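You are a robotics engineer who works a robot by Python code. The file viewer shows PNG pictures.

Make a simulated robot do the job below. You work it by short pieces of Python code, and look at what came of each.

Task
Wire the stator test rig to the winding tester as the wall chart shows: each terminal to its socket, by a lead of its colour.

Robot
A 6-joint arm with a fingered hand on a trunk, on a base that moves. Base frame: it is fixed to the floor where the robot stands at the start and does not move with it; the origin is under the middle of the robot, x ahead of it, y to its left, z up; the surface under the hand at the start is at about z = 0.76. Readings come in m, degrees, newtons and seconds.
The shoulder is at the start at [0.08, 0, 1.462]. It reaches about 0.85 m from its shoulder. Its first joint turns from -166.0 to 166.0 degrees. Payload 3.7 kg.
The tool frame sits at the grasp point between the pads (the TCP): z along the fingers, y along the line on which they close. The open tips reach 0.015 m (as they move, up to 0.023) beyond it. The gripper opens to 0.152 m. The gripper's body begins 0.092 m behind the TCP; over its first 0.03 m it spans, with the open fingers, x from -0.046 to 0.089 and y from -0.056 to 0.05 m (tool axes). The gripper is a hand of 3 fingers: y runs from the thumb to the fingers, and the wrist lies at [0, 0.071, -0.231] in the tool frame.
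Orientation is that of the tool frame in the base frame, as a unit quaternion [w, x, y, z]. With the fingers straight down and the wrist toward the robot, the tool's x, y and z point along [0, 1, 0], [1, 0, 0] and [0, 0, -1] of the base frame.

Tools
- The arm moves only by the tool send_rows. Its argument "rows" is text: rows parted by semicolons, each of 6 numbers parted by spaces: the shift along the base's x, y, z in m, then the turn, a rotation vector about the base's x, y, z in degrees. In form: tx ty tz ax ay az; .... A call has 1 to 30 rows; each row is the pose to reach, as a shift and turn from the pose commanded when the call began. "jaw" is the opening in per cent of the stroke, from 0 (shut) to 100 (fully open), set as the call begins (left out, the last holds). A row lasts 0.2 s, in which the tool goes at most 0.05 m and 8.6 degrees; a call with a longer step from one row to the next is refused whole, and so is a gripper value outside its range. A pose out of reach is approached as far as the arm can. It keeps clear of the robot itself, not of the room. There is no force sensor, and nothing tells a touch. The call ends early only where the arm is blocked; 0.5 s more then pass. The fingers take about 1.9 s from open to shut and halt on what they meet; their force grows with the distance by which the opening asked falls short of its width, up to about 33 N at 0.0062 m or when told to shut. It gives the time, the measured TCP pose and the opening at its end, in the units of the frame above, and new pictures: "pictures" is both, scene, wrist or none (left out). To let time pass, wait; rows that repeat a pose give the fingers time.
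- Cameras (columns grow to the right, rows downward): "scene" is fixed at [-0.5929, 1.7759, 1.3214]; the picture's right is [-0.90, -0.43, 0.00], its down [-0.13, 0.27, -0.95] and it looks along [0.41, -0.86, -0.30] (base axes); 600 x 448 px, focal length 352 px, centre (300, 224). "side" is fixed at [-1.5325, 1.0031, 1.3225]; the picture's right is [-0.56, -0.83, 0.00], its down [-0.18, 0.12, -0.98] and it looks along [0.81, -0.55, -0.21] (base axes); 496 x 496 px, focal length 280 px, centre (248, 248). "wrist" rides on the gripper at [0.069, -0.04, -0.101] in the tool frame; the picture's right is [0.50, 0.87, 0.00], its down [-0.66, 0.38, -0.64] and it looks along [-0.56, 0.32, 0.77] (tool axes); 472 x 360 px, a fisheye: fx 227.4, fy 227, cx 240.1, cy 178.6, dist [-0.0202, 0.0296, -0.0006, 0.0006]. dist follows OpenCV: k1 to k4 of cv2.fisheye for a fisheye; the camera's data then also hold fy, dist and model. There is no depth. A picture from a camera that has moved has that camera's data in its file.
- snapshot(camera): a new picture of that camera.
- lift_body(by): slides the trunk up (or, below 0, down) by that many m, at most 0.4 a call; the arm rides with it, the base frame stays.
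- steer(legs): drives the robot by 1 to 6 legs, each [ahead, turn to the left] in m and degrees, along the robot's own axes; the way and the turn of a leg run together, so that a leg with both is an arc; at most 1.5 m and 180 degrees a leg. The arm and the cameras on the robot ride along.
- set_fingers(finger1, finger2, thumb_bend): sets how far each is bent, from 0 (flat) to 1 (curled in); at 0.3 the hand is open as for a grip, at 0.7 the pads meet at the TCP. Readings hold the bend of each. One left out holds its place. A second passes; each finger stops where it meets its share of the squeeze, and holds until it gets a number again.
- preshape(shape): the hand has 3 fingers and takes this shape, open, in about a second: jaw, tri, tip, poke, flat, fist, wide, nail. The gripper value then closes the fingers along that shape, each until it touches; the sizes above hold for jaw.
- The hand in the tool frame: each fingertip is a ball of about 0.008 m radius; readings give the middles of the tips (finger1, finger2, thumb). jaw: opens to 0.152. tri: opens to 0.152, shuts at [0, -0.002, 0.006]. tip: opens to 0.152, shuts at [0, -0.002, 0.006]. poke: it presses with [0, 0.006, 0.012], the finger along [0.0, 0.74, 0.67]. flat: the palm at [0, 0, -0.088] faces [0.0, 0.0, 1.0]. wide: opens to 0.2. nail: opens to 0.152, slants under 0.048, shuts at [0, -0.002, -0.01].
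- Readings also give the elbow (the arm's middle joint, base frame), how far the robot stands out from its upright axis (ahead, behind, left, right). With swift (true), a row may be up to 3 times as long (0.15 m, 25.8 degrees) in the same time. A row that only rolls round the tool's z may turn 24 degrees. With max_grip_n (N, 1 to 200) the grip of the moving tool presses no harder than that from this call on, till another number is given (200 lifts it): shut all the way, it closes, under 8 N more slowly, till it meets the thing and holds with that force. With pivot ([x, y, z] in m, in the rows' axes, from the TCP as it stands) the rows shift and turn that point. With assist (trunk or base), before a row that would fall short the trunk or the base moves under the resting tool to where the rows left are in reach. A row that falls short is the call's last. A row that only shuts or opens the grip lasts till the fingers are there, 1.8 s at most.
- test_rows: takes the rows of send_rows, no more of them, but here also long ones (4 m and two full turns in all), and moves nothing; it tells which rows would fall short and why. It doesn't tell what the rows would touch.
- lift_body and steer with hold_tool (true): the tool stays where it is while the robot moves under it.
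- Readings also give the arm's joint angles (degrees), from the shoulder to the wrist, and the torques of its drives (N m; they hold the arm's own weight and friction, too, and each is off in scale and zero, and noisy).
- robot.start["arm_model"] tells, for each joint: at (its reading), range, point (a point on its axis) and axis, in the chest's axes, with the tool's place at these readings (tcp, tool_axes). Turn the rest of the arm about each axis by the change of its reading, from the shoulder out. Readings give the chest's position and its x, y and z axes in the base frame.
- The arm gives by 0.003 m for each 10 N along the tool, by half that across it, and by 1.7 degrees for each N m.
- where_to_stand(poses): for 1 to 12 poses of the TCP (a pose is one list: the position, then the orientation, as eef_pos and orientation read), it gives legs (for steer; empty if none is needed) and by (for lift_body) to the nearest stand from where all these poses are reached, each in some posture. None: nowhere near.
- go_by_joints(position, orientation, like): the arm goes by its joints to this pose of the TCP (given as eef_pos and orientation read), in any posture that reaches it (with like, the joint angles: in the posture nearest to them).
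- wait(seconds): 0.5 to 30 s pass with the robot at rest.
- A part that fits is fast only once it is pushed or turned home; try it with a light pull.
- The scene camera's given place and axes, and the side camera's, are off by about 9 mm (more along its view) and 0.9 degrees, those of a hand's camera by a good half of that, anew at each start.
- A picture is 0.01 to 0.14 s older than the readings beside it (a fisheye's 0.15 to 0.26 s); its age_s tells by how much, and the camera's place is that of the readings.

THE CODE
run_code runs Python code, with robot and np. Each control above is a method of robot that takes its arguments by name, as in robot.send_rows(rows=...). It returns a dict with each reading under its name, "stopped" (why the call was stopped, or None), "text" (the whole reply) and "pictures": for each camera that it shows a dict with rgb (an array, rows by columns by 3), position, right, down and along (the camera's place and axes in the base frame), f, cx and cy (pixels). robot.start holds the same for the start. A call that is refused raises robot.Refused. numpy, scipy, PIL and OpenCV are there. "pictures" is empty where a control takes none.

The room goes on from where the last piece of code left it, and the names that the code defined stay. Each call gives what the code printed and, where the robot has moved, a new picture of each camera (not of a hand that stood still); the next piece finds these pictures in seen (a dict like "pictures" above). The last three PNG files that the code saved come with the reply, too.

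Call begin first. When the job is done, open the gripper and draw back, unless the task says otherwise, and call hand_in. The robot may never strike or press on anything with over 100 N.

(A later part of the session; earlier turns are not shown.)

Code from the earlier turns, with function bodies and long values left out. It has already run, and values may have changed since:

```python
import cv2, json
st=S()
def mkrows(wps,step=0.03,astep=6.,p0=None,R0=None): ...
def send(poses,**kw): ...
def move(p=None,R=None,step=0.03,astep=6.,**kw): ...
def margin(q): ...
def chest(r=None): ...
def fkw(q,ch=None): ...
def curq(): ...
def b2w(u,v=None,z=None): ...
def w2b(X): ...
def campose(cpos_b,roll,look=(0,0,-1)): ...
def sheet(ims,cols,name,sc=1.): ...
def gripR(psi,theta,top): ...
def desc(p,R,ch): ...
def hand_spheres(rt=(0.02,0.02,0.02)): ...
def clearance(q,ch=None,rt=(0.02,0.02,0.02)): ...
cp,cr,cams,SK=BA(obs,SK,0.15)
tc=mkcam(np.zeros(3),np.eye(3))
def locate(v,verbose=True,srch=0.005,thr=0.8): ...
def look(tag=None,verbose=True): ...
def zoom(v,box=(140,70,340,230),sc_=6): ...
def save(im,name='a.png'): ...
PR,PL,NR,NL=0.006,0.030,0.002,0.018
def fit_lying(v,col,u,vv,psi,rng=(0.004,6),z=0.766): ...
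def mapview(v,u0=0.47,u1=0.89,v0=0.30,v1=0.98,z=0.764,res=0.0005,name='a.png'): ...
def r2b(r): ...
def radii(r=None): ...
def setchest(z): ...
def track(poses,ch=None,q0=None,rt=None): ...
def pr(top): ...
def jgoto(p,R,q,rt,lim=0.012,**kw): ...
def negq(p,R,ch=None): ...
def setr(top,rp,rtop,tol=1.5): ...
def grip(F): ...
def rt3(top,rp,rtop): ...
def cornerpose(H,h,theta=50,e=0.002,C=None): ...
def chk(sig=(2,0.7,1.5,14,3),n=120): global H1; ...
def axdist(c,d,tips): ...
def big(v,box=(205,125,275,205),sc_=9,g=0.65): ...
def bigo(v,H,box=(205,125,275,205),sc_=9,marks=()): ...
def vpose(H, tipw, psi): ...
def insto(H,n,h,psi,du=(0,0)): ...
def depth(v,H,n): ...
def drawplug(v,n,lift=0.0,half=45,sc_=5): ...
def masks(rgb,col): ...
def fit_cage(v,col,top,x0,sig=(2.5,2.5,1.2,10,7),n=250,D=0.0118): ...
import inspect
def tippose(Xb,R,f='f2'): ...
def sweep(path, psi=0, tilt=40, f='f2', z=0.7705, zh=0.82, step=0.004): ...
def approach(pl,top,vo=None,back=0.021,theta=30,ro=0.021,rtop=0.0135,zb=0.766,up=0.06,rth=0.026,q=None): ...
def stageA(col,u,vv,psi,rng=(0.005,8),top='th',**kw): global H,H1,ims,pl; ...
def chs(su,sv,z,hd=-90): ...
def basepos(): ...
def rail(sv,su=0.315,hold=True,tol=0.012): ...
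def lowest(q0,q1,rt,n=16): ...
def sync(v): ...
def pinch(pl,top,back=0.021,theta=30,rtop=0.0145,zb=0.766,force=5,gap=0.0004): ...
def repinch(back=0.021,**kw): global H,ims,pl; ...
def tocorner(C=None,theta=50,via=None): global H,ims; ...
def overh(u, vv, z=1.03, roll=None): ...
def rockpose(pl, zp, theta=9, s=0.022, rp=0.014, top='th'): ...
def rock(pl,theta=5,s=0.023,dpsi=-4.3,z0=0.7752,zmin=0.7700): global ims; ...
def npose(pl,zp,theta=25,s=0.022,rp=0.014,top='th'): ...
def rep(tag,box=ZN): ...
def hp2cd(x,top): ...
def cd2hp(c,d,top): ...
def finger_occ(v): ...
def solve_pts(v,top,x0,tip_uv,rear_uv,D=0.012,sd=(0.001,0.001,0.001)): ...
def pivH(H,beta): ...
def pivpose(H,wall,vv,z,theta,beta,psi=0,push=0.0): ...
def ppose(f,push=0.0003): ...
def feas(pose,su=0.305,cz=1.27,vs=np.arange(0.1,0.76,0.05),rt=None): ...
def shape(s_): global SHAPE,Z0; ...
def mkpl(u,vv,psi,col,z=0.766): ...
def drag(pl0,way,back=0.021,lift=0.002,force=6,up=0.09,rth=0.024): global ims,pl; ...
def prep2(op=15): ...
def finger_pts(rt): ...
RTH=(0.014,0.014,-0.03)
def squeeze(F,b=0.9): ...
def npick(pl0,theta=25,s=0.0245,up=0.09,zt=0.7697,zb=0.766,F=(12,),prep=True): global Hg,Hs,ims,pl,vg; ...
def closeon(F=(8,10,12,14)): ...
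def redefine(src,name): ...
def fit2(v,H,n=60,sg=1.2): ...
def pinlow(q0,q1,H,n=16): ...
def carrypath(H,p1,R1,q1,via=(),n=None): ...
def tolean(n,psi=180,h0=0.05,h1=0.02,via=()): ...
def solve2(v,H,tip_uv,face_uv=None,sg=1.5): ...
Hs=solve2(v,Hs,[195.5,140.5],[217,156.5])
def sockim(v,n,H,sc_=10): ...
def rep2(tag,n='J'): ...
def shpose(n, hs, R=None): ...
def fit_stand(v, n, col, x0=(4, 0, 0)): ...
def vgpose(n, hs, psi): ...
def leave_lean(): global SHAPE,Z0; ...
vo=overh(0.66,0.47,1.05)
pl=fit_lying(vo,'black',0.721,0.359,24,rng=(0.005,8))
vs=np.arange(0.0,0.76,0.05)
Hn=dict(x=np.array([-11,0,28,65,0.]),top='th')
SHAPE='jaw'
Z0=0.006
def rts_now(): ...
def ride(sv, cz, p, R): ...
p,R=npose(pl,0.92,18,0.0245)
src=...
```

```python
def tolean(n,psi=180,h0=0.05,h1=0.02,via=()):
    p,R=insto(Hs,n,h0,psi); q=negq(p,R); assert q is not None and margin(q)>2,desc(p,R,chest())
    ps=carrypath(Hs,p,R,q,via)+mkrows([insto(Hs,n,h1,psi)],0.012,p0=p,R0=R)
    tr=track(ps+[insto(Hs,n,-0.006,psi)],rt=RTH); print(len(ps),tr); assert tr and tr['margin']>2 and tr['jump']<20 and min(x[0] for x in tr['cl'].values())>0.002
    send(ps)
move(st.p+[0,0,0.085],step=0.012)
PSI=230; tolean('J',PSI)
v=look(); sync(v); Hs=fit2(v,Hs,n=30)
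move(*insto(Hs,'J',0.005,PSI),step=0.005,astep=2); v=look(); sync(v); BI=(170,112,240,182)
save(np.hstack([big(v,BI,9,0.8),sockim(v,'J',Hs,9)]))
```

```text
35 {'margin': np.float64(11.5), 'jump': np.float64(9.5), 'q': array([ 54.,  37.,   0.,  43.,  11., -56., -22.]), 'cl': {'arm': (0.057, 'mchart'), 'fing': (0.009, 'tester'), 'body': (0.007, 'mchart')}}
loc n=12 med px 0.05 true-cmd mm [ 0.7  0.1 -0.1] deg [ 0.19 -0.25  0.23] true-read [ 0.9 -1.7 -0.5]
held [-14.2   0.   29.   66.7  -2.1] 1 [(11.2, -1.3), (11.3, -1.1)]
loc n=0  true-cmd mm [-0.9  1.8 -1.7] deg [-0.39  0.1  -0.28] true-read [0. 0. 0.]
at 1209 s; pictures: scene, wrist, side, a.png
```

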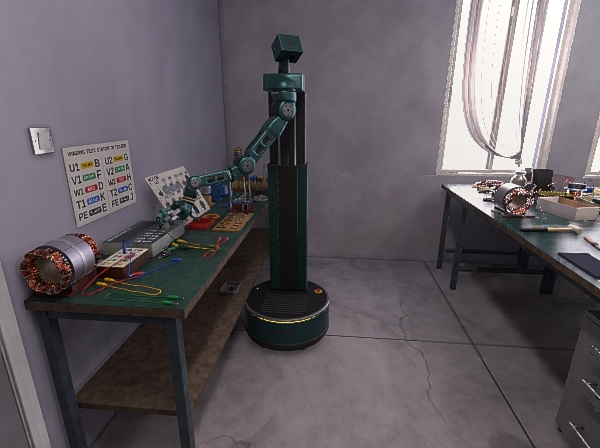

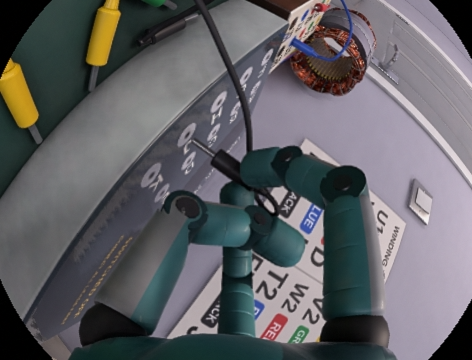

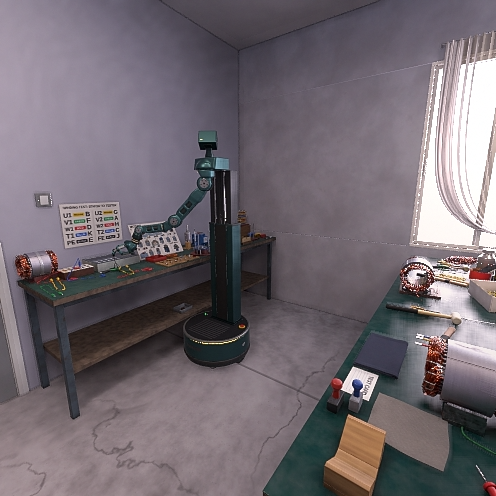

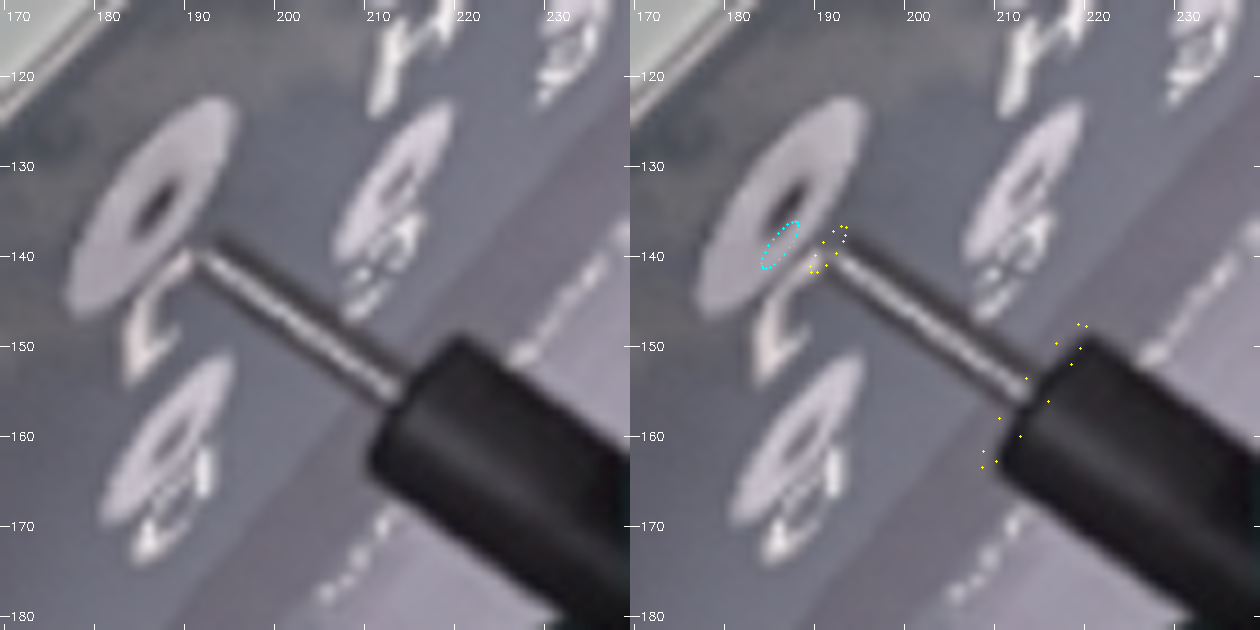

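```python
st.p,st.R=v['cp'].copy(),v['cR'].copy()
redefine(inspect.getsource(locate).replace("<0.3: continue","<EMIN: continue"),'locate'); EMIN=0.19
locate(v)
ims=[]; BI=(178,118,248,188)
def stepin(n,hs,lim=1.5,sc_=5):
    for h in hs:
        move(*insto(Hs,n,h,PSI),step=0.002); v=look(verbose=False); e=w2b(v['p']-v['cp'])*1000; print(h,e.round(1),v['nf'],st.r['joint torques'][1:4],radii()[:2]); ims.append(sockim(v,n,Hs,sc_))
        if e[2]>lim: return False
    return True
if stepin('J',(0.001,-0.002,-0.005),2.2): stepin('J',(-0.009,-0.013,-0.016),4)
sheet(ims,3,'a.png',1.2)
```

```text
loc n=14 med px 0.08 true-cmd mm [-0.2 -0.3 -0.1] deg [-0.46  0.02 -0.3 ] true-read [ 0.6 -2.1  1.6]
0.001 [-0.5 -0.5 -0.3] 7 [14.6, -0.1, 5.21] [(11.2, -1.3), (11.3, -1.1)]
-0.002 [-0.1 -0.2  1.1] 7 [12.88, -0.14, 4.0] [(11.2, -1.3), (11.3, -1.1)]
-0.005 [-0.1  0.   3.6] 7 [10.82, -0.62, 2.67] [(11.2, -1.3), (11.3, -1.1)]
at 1212 s; pictures: scene, wrist, side, a.png
```

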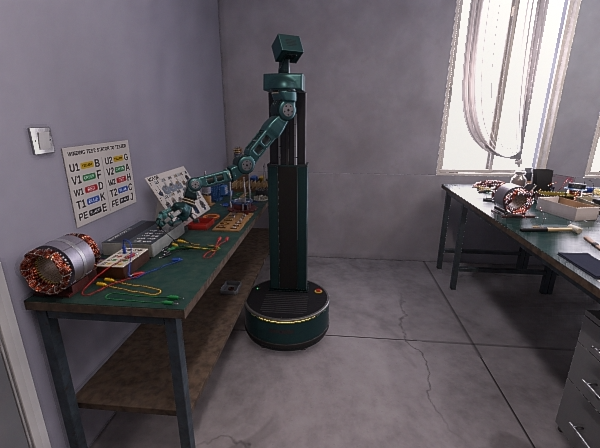

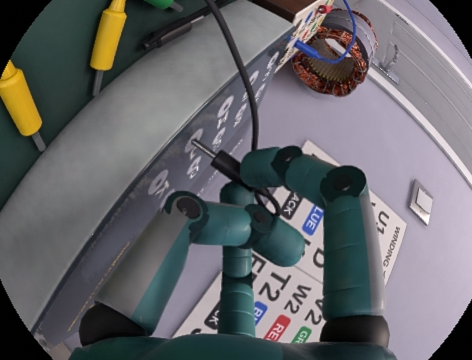

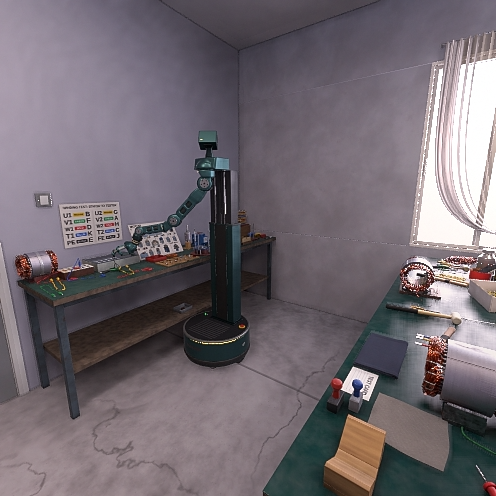

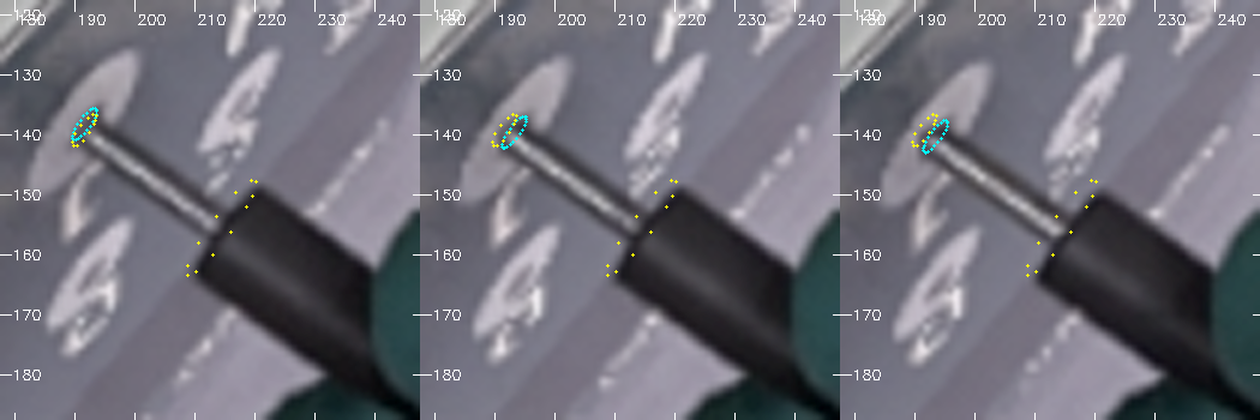

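```python
def probe(n,offs,lat=0.0,h=-0.0042,lim=1.7):
    global DU
    r_=w2b(st.R@(Hs['tip']-tc['position']))[:2]; r_=r_/np.linalg.norm(r_); l_=np.array([-r_[1],r_[0]])
    for o in offs:
        z=(st.p+st.R@Hs['tip']-SK[n])[2]
        if z<0.001: move(st.p+[0,0,0.002-z],step=0.003)
        du=(r_*o+l_*lat)/1000; move(*insto(Hs,n,0.002,PSI,du),step=0.003); v=look(verbose=False)
        if v['nf']>=5: sync(v); move(*insto(Hs,n,0.0012,PSI,du),step=0.003)
        move(*insto(Hs,n,h,PSI,du),step=0.002); v=look(verbose=False); e=w2b(v['p']-v['cp'])*1000
        print('off',o,e.round(1),v['nf'],st.r['joint torques'][1])
        if e[2]<lim: DU=du; return v
    DU=None; return v
v=probe('J',(1.1,-1.1,2.2,-2.2,3.3,-3.3)); print(DU)
save(sockim(v,'J',Hs,8))
```

```text
off 1.1 [0.4 0.1 0.1] 7 14.69
[0.00102305 0.00040419]
at 1216 s; pictures: scene, wrist, side, a.png
```

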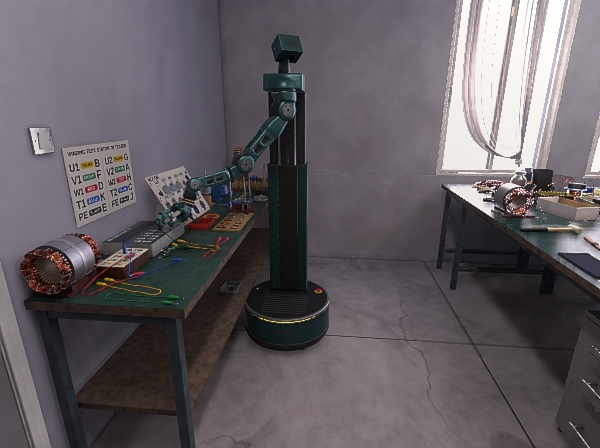

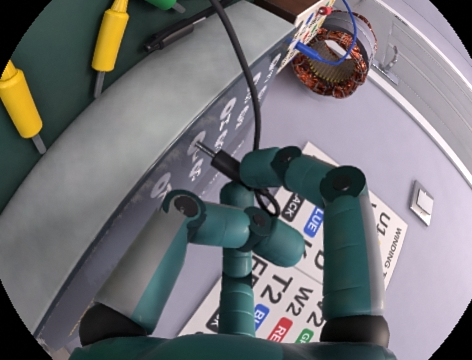

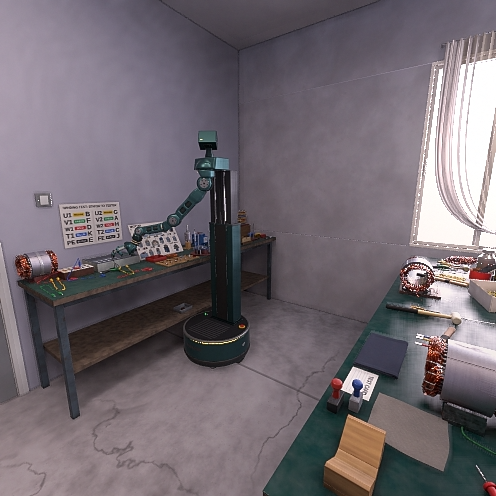

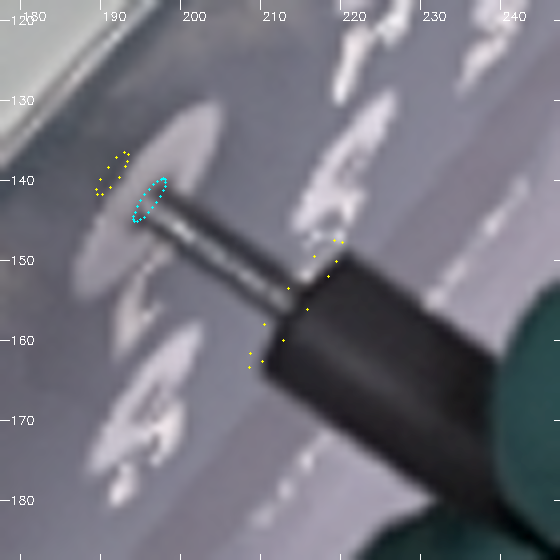

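```python
ims=[]; BI=(185,125,255,195)
def stepin(n,hs,lim=1.5,sc_=5):
    for h in hs:
        move(*insto(Hs,n,h,PSI,DU),step=0.002); v=look(verbose=False); e=w2b(v['p']-v['cp'])*1000; print(h,e.round(1),v['nf'],st.r['joint torques'][1:4],radii()); ims.append(sockim(v,n,Hs,sc_))
        if e[2]>lim: return False
    return True
if stepin('J',(-0.009,-0.013,-0.016),4): stepin('J',(-0.019,-0.021,-0.023,-0.025,-0.027),9)
sheet(ims,4,'a.png',1.0)
```

```text
-0.009 [1.  0.2 2.1] 5 [12.66, -0.58, 3.77] [(11.2, -1.3), (11.3, -1.1), (-30.6, -40.3)]
-0.013 [0.3 1.  2.4] 1 [12.91, -0.65, 3.72] [(11.2, -1.3), (11.3, -1.1), (-29.7, -40.3)]
-0.016 [1.3 1.6 3.4] 1 [12.01, -1.08, 3.33] [(11.2, -1.3), (11.3, -1.1), (-29.6, -40.0)]
-0.019 [0.7 1.7 4. ] 0 [10.47, -1.06, 2.42] [(11.1, -2.9), (11.3, -1.8), (-30.3, -39.7)]
-0.021 [1.1 2.  6.2] 0 [10.16, -0.62, 1.53] [(11.1, -2.9), (11.3, -1.8), (-28.9, -39.7)]
-0.023 [1.5 1.5 6.7] 0 [8.53, -0.5, 1.59] [(11.1, -2.9), (11.3, -1.8), (-29.5, -39.6)]
-0.025 [-0.4  0.1  9.2] 0 [8.09, -0.42, 0.55] [(11.1, -2.9), (11.3, -1.8), (-29.5, -39.6)]
at 1224 s; pictures: scene, wrist, side, a.png
```

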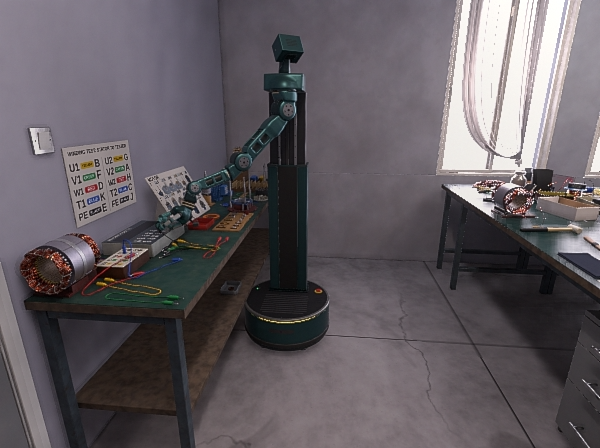

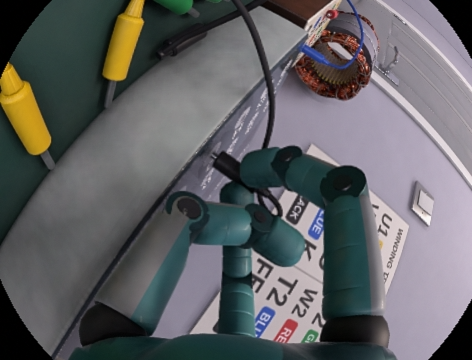

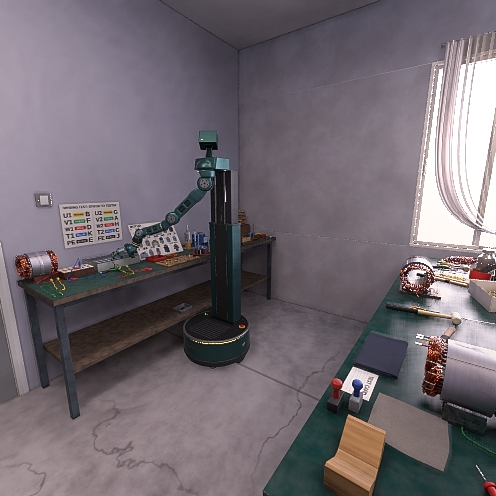

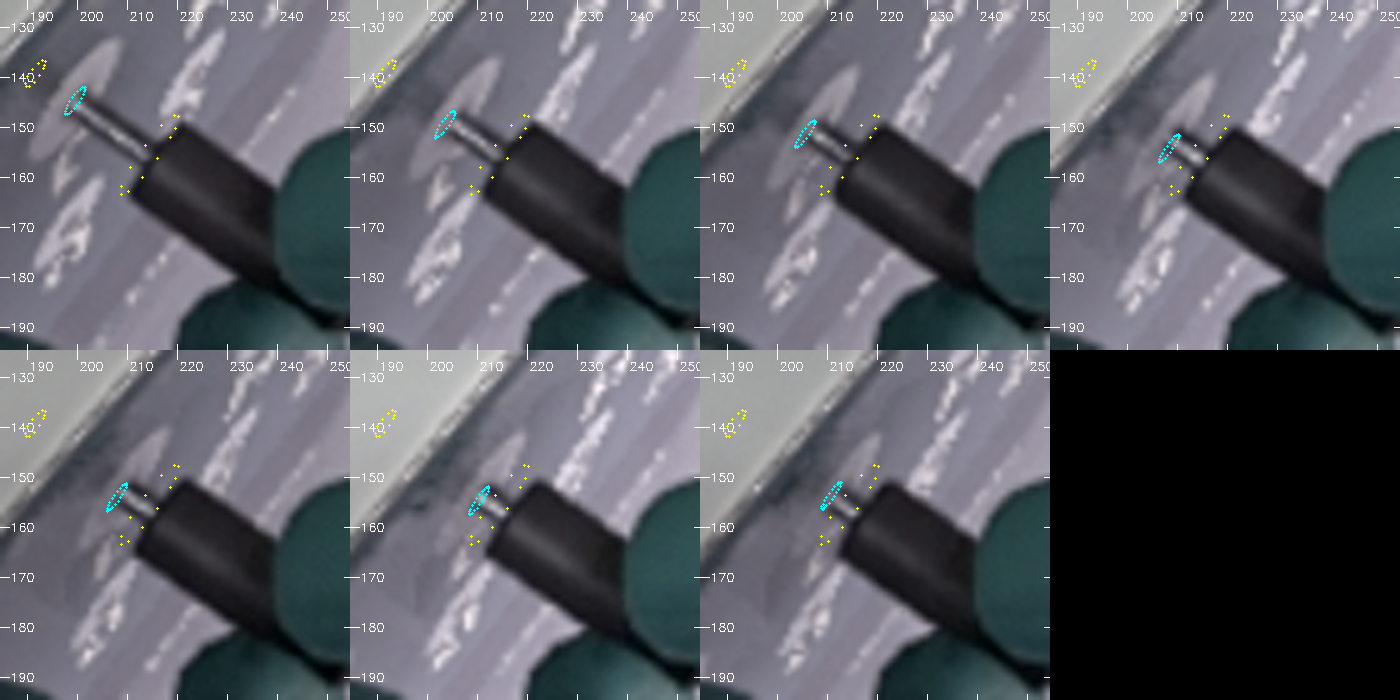

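```python
ims=[]
stepin('J',(-0.027,-0.029,-0.031),14)
sheet(ims,3,'a.png',1.2)
```

```text
-0.027 [0.8 1.6 6.8] 0 [9.15, -1.19, 0.5] [(11.1, -2.9), (11.3, -1.8), (-28.2, -45.1)]
-0.029 [0.9 1.6 8.1] 0 [6.54, -0.48, -0.61] [(11.1, -2.9), (11.3, -1.8), (-28.8, -43.0)]
-0.031 [ 1.1  2.3 12.3] 0 [3.32, -0.89, -1.71] [(11.1, -2.9), (11.3, -1.8), (-25.1, -47.5)]
at 1227 s; pictures: scene, wrist, side, a.png
```

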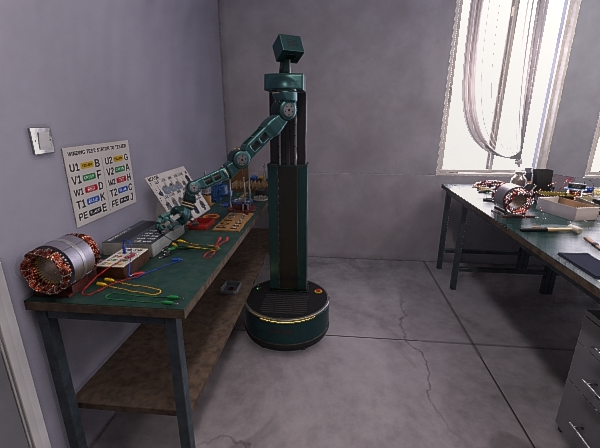

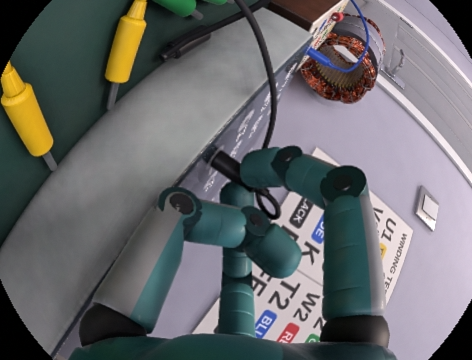

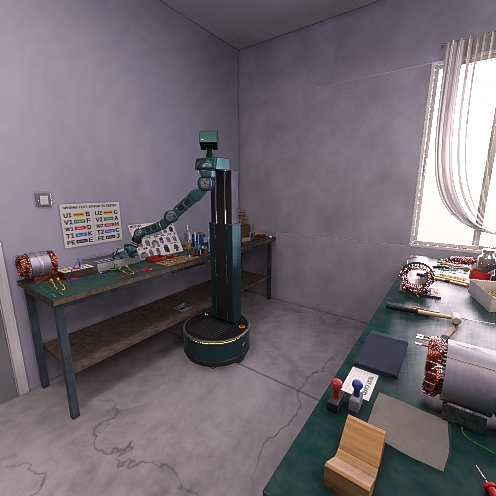

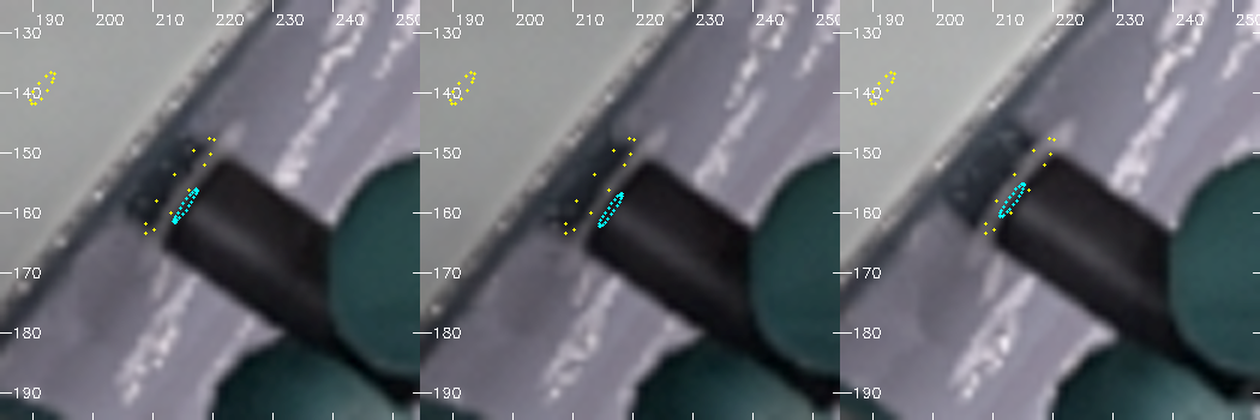

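```python
ims=[]
stepin('J',(-0.020,-0.0155),99)
move(*insto(Hs,'J',-0.019,PSI,DU),step=0.003)
grip(200); st.r=robot.set_fingers(finger1=float(r2b(0.019)),finger2=float(r2b(0.019))); v=look(verbose=False); print(radii()); ims.append(zoom(v,(170,100,310,240),2.5))
back=-st.R[:,2]*[1,1,0.6]
move(st.p+back*0.025,step=0.006); v=look(verbose=False); ims.append(zoom(v,(170,100,310,240),2.5))
sheet(ims,4,'a.png',1.0)
```

```text
-0.02 [-0.7  1.7 -1.3] 0 [12.06, -0.78, 3.94] [(11.8, -1.0), (11.9, -1.0), (-29.5, -39.8)]
-0.0155 [ 0.1  1.9 -3.2] 0 [21.11, -0.84, 8.61] [(11.8, -1.0), (11.9, -1.0), (-29.5, -39.8)]
[(20.8, 6.0), (19.4, 5.4), (-30.0, -38.5)]
at 1235 s; pictures: scene, wrist, side, a.png
```

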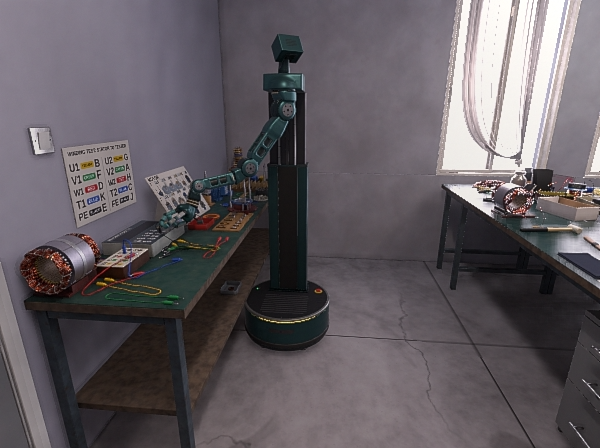

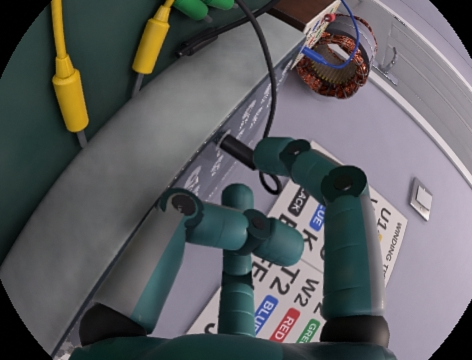

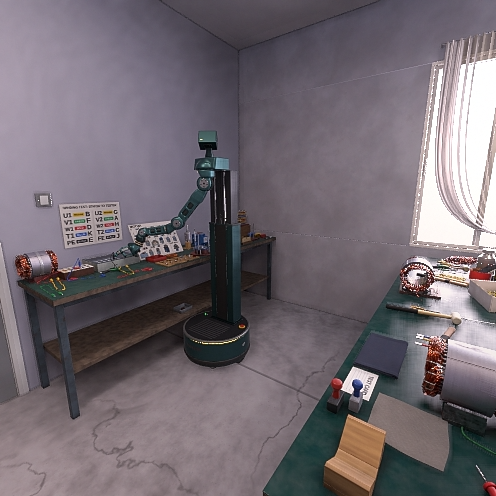

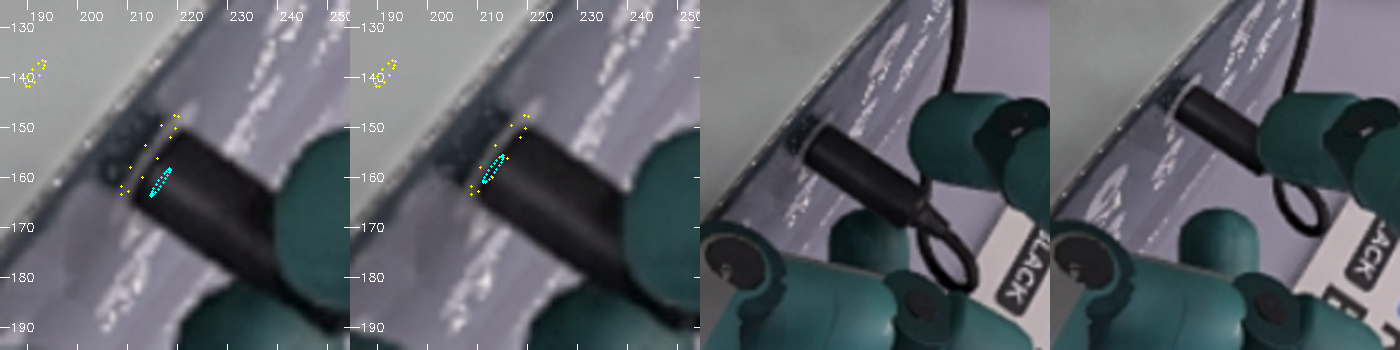

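```python
seated=['T1','J']
move(st.p+back*0.03,step=0.01); move(st.p+[0,0,0.08],step=0.02)
shape('jaw')
def survey(sv,u,vv,z=1.08,roll=0,cz=1.35):
    p,R=campose([u,vv,z],roll); ride(sv,cz,p,R); v=look(); sync(v); return v
for ro in(0,-30,-90,-120): print(ro,desc(*campose([0.68,0.52,1.10],ro),chs(0.31,0.45,1.35,90)))
vo=survey(0.45,0.68,0.52,1.10,0); mapview(vo,u0=0.47,u1=0.88,v0=0.28,v1=0.84,res=0.0005)
```

```text
0 34,-63,111 e136
-30 -24,-59,164 e132
-90 -70,-100,-151 e96
-120 -
Traceback (most recent call last):
  File "code151", line 7, in <module>
    vo=survey(0.45,0.68,0.52,1.10,0); mapview(vo,u0=0.47,u1=0.88,v0=0.28,v1=0.84,res=0.0005)
  File "code151", line 5, in survey
    p,R=campose([u,vv,z],roll); ride(sv,cz,p,R); v=look(); sync(v); return v
                                ~~~~^^^^^^^^^^^
AssertionError: [0.847 0.852 0.858 0.863 0.87  0.876 0.883 0.89  0.897 0.905 0.901 0.895
 0.891 0.889 0.889 0.893 0.9  ]
at 1239 s; pictures: scene, wrist, side
```

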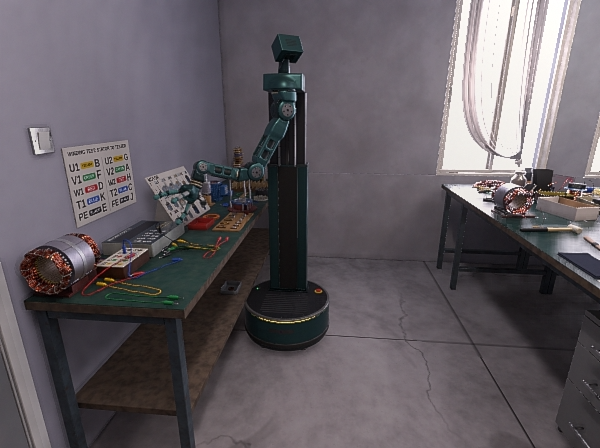

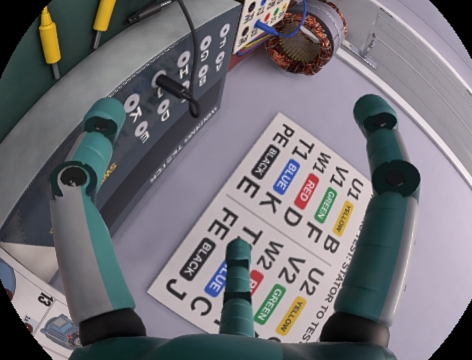

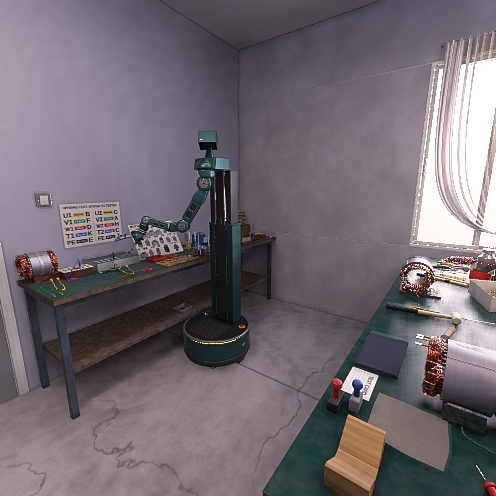

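```python
def jto(q,rt,zmin=None,p=None,R=None):
    lw=lowest(curq(),q,rt); z=min(lw[0],lw[-1])-0.02 if zmin is None else zmin
    assert lw.min()>min(z,0.93),lw
    p_,R_=fkw(q) if p is None else (p,R); jgoto(p_,R_,q,rt,lim=0.015)
def ride(sv,cz,p,R):
    # raise the hand, roll to the new stand in a high posture, and go to pose (p,R)
    rt=rts_now(); z=lowest(curq(),curq(),rt,1)[0]
    if z<0.90:
        ps=mkrows([(st.p+[0,0,0.905-z],st.R)],0.02); tr=track(ps); assert tr and tr['margin']>1,tr; send(ps)
    setchest(cz); b=basepos(); q1=negq(p,R,chs(0.31,sv,cz,90)); assert q1 is not None and margin(q1)>1.5,desc(p,R,chs(0.31,sv,cz,90))
    far=abs(b['sv']-sv)>0.015
    if far or abs(q1[6]-curq()[6])>70:
        q0=curq(); qt=np.array([q0[0] if not far else b['hd'],5,0,128,(q0[4]+q1[4])/4,-70,q0[6]]); jto(qt,rt)
        qt[6]=q1[6]; jto(qt,rt)
        if far: rail(sv,hold=False)
    jto(negq(p,R),rt,p=p,R=R)
qt=np.array([90,5,0,128,0,-70,0.]); print(w2b(fkw(qt)[0]),lowest(qt,qt+[0,0,0,0,0,0,150],(0.084,)*3,6))
vo=survey(0.45,0.68,0.52,1.10,0); mapview(vo,u0=0.47,u1=0.88,v0=0.28,v1=0.84,res=0.0005)
```

```text
[0.83192304 0.01977753 1.14654175] [1.052 1.05  1.045 1.032 0.981 0.945 0.932]
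Traceback (most recent call last):
  File "code151", line 5, in survey
    p,R=campose([u,vv,z],roll); ride(sv,cz,p,R); v=look(); sync(v); return v
                                ~~~~^^^^^^^^^^^
  File "code152", line 13, in ride
    q0=curq(); qt=np.array([q0[0] if not far else b['hd'],5,0,128,(q0[4]+q1[4])/4,-70,q0[6]]); jto(qt,rt)
                                                                                               ~~~^^^^^^^
  File "code152", line 4, in jto
    p_,R_=fkw(q) if p is None else (p,R); jgoto(p_,R_,q,rt,lim=0.015)
                                          ~~~~~^^^^^^^^^^^^^^^^^^^^^^
  File "code39", line 14, in jgoto
    if min(x[0] for x in pi.values())<lim: raise RuntimeError('clearance %s'%pi)
                                           ^^^^^^^^^^^^^^^^^^^^^^^^^^^^^^^^^^^^^
RuntimeError: clearance {'arm': (0.107, 'puller'), 'fing': (-0.027, 'mchart'), 'body': (0.043, 'mchart')}
at 1240 s; pictures: scene, wrist, side
```

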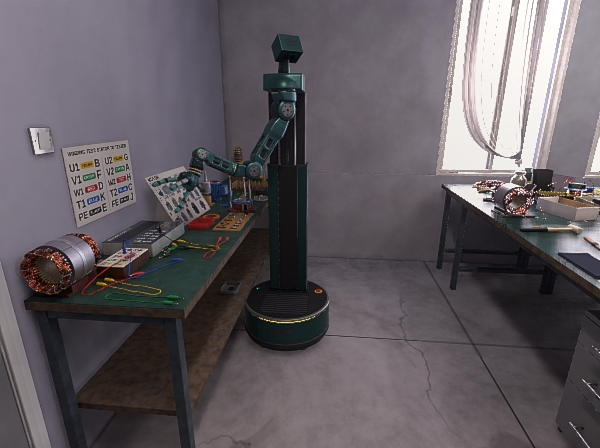

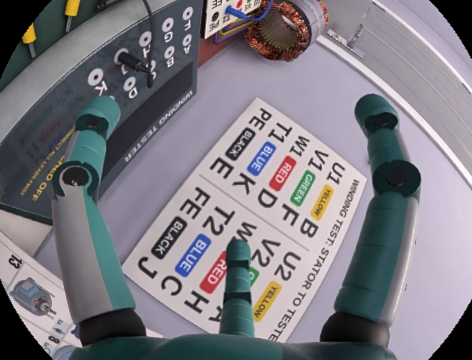

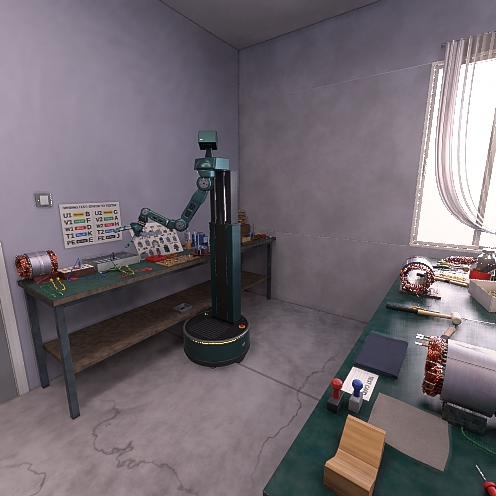

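```python
S_=hand_spheres((0.084,)*3)
for q2,q4,q6 in((-10,140,-60),(-15,142,-55),(-20,144,-50),(-20,144,-40),(-5,144,-85),(0,144,-100),(-25,144,-35)):
    U=[];Z=[]
    for q7 in range(-160,161,40):
        p,R=fkw(np.array([90,q2,0,q4,0,q6,q7])); W=w2b(S_[:,:3]@R.T+p); U.append((W[:,0]+S_[:,3]).max()); Z.append((W[:,2]-S_[:,3]).min())
    print(q2,q4,q6,'umax %.3f zmin %.3f'%(max(U),min(Z)))
```

```text
-10 140 -60 umax 0.793 zmin 0.932
-15 142 -55 umax 0.773 zmin 0.929
-20 144 -50 umax 0.752 zmin 0.928
-20 144 -40 umax 0.755 zmin 0.957
-5 144 -85 umax 0.771 zmin 0.935
0 144 -100 umax 0.781 zmin 0.943
-25 144 -35 umax 0.736 zmin 0.944
at 1240 s; pictures: none, as the robot has not moved
```

```python
redefine(inspect.getsource(ride).replace("q0[0] if not far else b['hd'],5,0,128,(q0[4]+q1[4])/4,-70,q0[6]","float(np.clip(q0[0],60,105)),-18,0,143,(q0[4]+q1[4])/4,-36,q0[6]"),'ride')
vo=survey(0.45,0.68,0.52,1.10,0); mapview(vo,u0=0.47,u1=0.88,v0=0.28,v1=0.84,res=0.0005)
```

```text
base {'u': 0.309, 'v': 0.37, 'hd': 89.7, 'su': 0.311, 'sv': 0.45, 'z': 1.349}
loc n=31 med px 0.03 true-cmd mm [-0.6  1.4  0.9] deg [-0.15 -0.07  0.34] true-read [-1.2 -1.4  0.4]
at 1254 s; pictures: scene, wrist, side, a.png
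```

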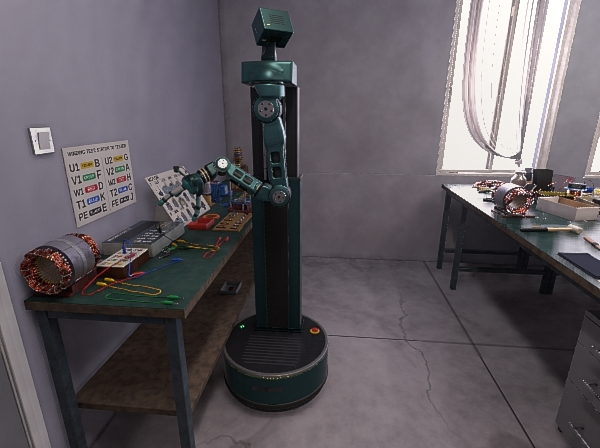

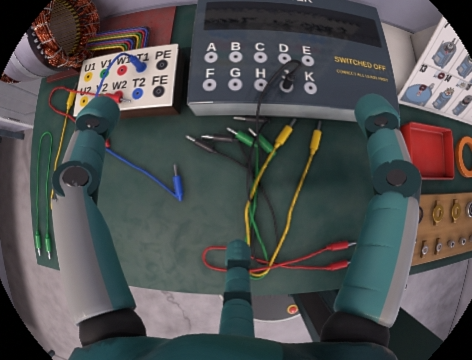

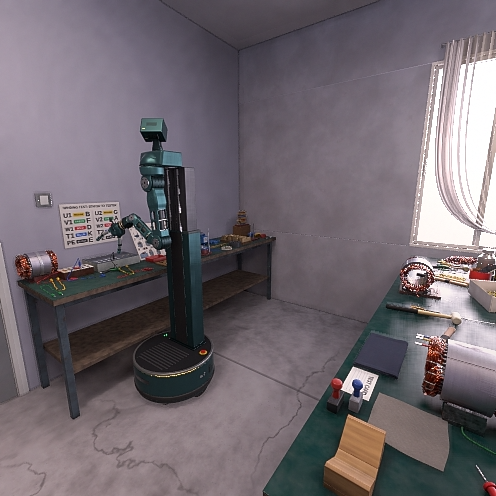

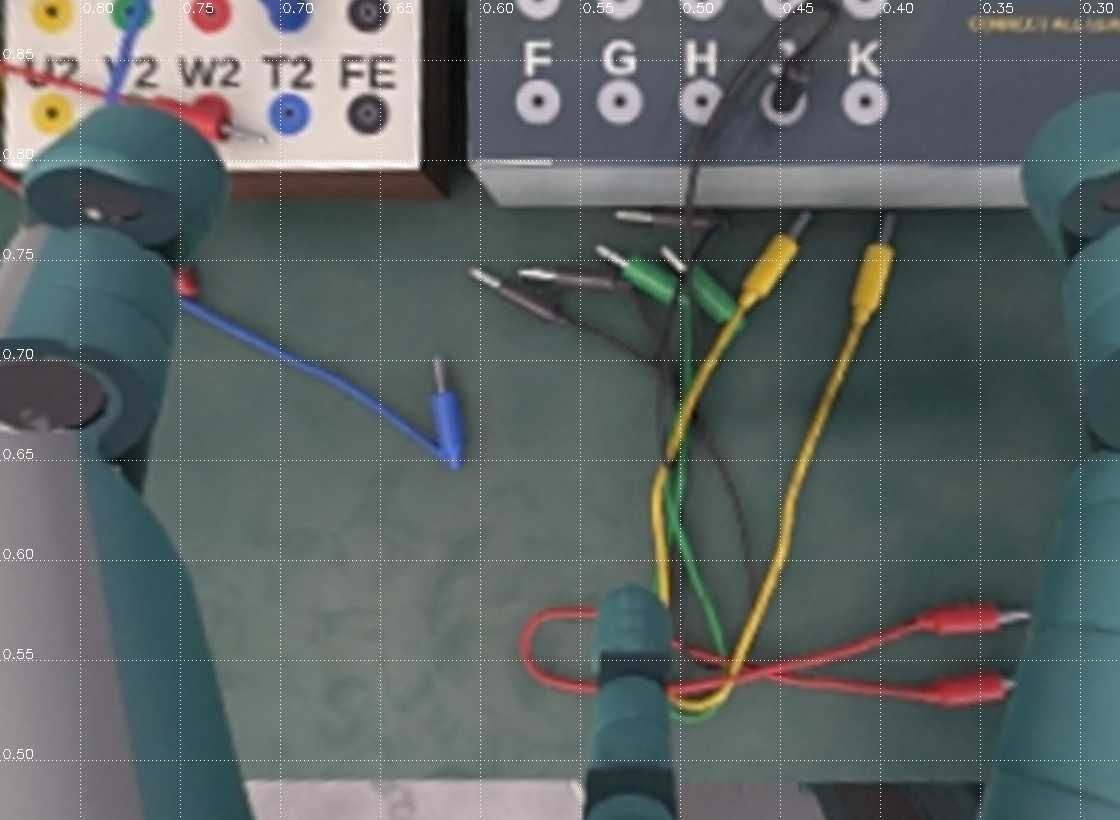

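```python
st.r=robot.preshape(shape='poke'); st.r=robot.wait(seconds=0.5); print(st.r['fingertips'],radii(),st.r['bend'])
v=look(); save(cv2.resize(v['rgb'],None,fx=2,fy=2,interpolation=cv2.INTER_CUBIC))
```

```text
[[0.0164, 0.0093, -0.0337], [-0.0166, 0.0101, -0.033], [-0.0002, 0.0006, 0.0055]] [(18.9, -33.7), (19.4, -33.0), (-0.6, 5.5)] [0.78, 0.78, 0.89]
loc n=32 med px 0.03 true-cmd mm [ 0.2 -0.   0.2] deg [-0.01 -0.01 -0.01] true-read [-1.  -1.4  0.6]
at 1256 s; pictures: scene, wrist, side, a.png
```

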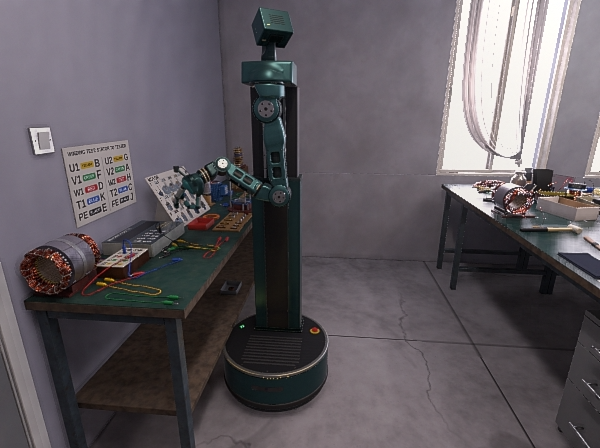

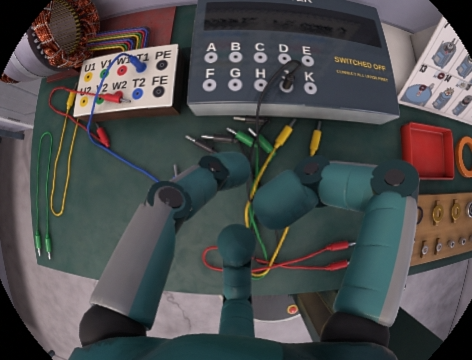

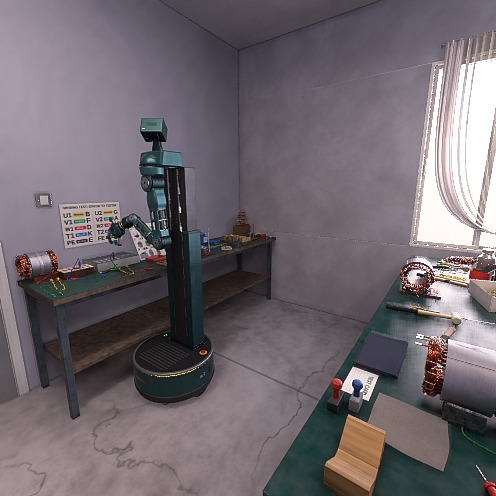

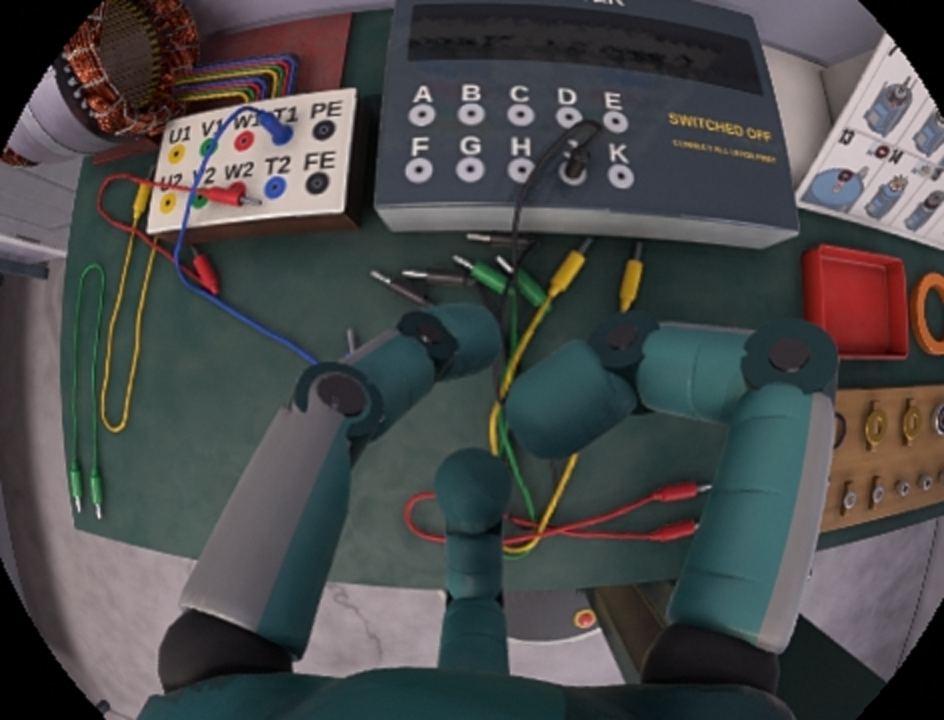

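```python
_fp_old=finger_pts
def finger_pts(rt):
    if SHAPE=='poke':
        mcp=np.array([0.036,-0.092])
        if rt>0.01: tip=np.array([0.019,-0.033]); dip=np.array([0.038,-0.027]); pip=np.array([0.066,-0.045])
        else: tip=np.array([0.0,0.0055]); dip=np.array([0.019,-0.007]); pip=np.array([0.042,-0.035])
        return [(tip,0.0085),((tip+dip)/2,0.010),(dip,0.0105),(dip*.67+pip*.33,0.0105),(dip*.33+pip*.67,0.011),(pip,0.013),(pip*.67+mcp*.33,0.013),(pip*.33+mcp*.67,0.013),(mcp,0.014)]
    return _fp_old(rt)
def shape(s_):
    global SHAPE,Z0
    grip(200); st.r=robot.preshape(shape=s_); SHAPE=s_; Z0=-0.010 if s_=='nail' else 0.006
RTP=(0.019,0.019,0.0)
def pokepose(u,vv,z,psi,theta): R=gripR(psi,theta,'th'); return b2w(u,vv,z)-R@np.array([0,0,0.0055]),R
def poke(path,psi,theta=30,z=0.7712,zh=0.84,step=0.006,lift=True):
    if SHAPE!='poke': shape('poke')
    p0,R=pokepose(*path[0],zh,psi,theta); q=negq(p0,R); assert q is not None,'no ik'
    dn=mkrows([pokepose(*path[0],z+0.015,psi,theta)],0.012,p0=p0,R0=R)
    tr=track(dn+[pokepose(*x,z,psi,theta) for x in path for k in(0,1)],q0=q,rt=RTP); print(tr['cl'] if tr else None); assert tr and tr['margin']>1.5 and tr['jump']<25 and min(x[0] for x in tr['cl'].values())>-0.002,tr
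    jto(q,RTP,p=p0,R=R); send(dn); v=look(verbose=False); sync(v)
    send(mkrows([pokepose(*x,z,psi,theta) for x in path],step,3)); v=look(verbose=False); print('lag',(w2b(v['p']-v['cp'])*1000).round(1))
    d=np.array(path[-2])-path[-1] if len(path)>1 else np.zeros(2); d=d/(np.linalg.norm(d)+1e-9)*0.004
    if lift: send(mkrows([(st.p+b2w(d[0],d[1],0.003),R),(st.p+b2w(d[0],d[1],zh-z),R)],0.012))
    return v
SHAPE='poke'; Z0=0.006
ride(0.45,1.30,*pokepose(0.67,0.598,0.90,45,25))
v1=poke([(0.668,0.598),(0.655,0.66),(0.625,0.70)],45,25)
v2=poke([(0.7485,0.591),(0.727,0.580),(0.700,0.572)],35,35)
shape('jaw'); vo=overh(0.70,0.60,1.04); mapview(vo,u0=0.55,u1=0.82,v0=0.40,v1=0.80,res=0.0004)
```

```text
{'arm': (0.143, 'table'), 'fing': (0.002, 'table'), 'body': (0.076, 'tester')}
lag [-1.6  1.1 -0.8]
{'arm': (0.111, 'table'), 'fing': (0.002, 'table'), 'body': (0.047, 'tester')}
lag [-0.4  0.3 -1.1]
loc n=28 med px 0.02 true-cmd mm [-0.2  0.1 -0.4] deg [ 0.41  0.14 -0.25] true-read [ 0.5 -0.7  0.4]
at 1284 s; pictures: scene, wrist, side, a.png
```

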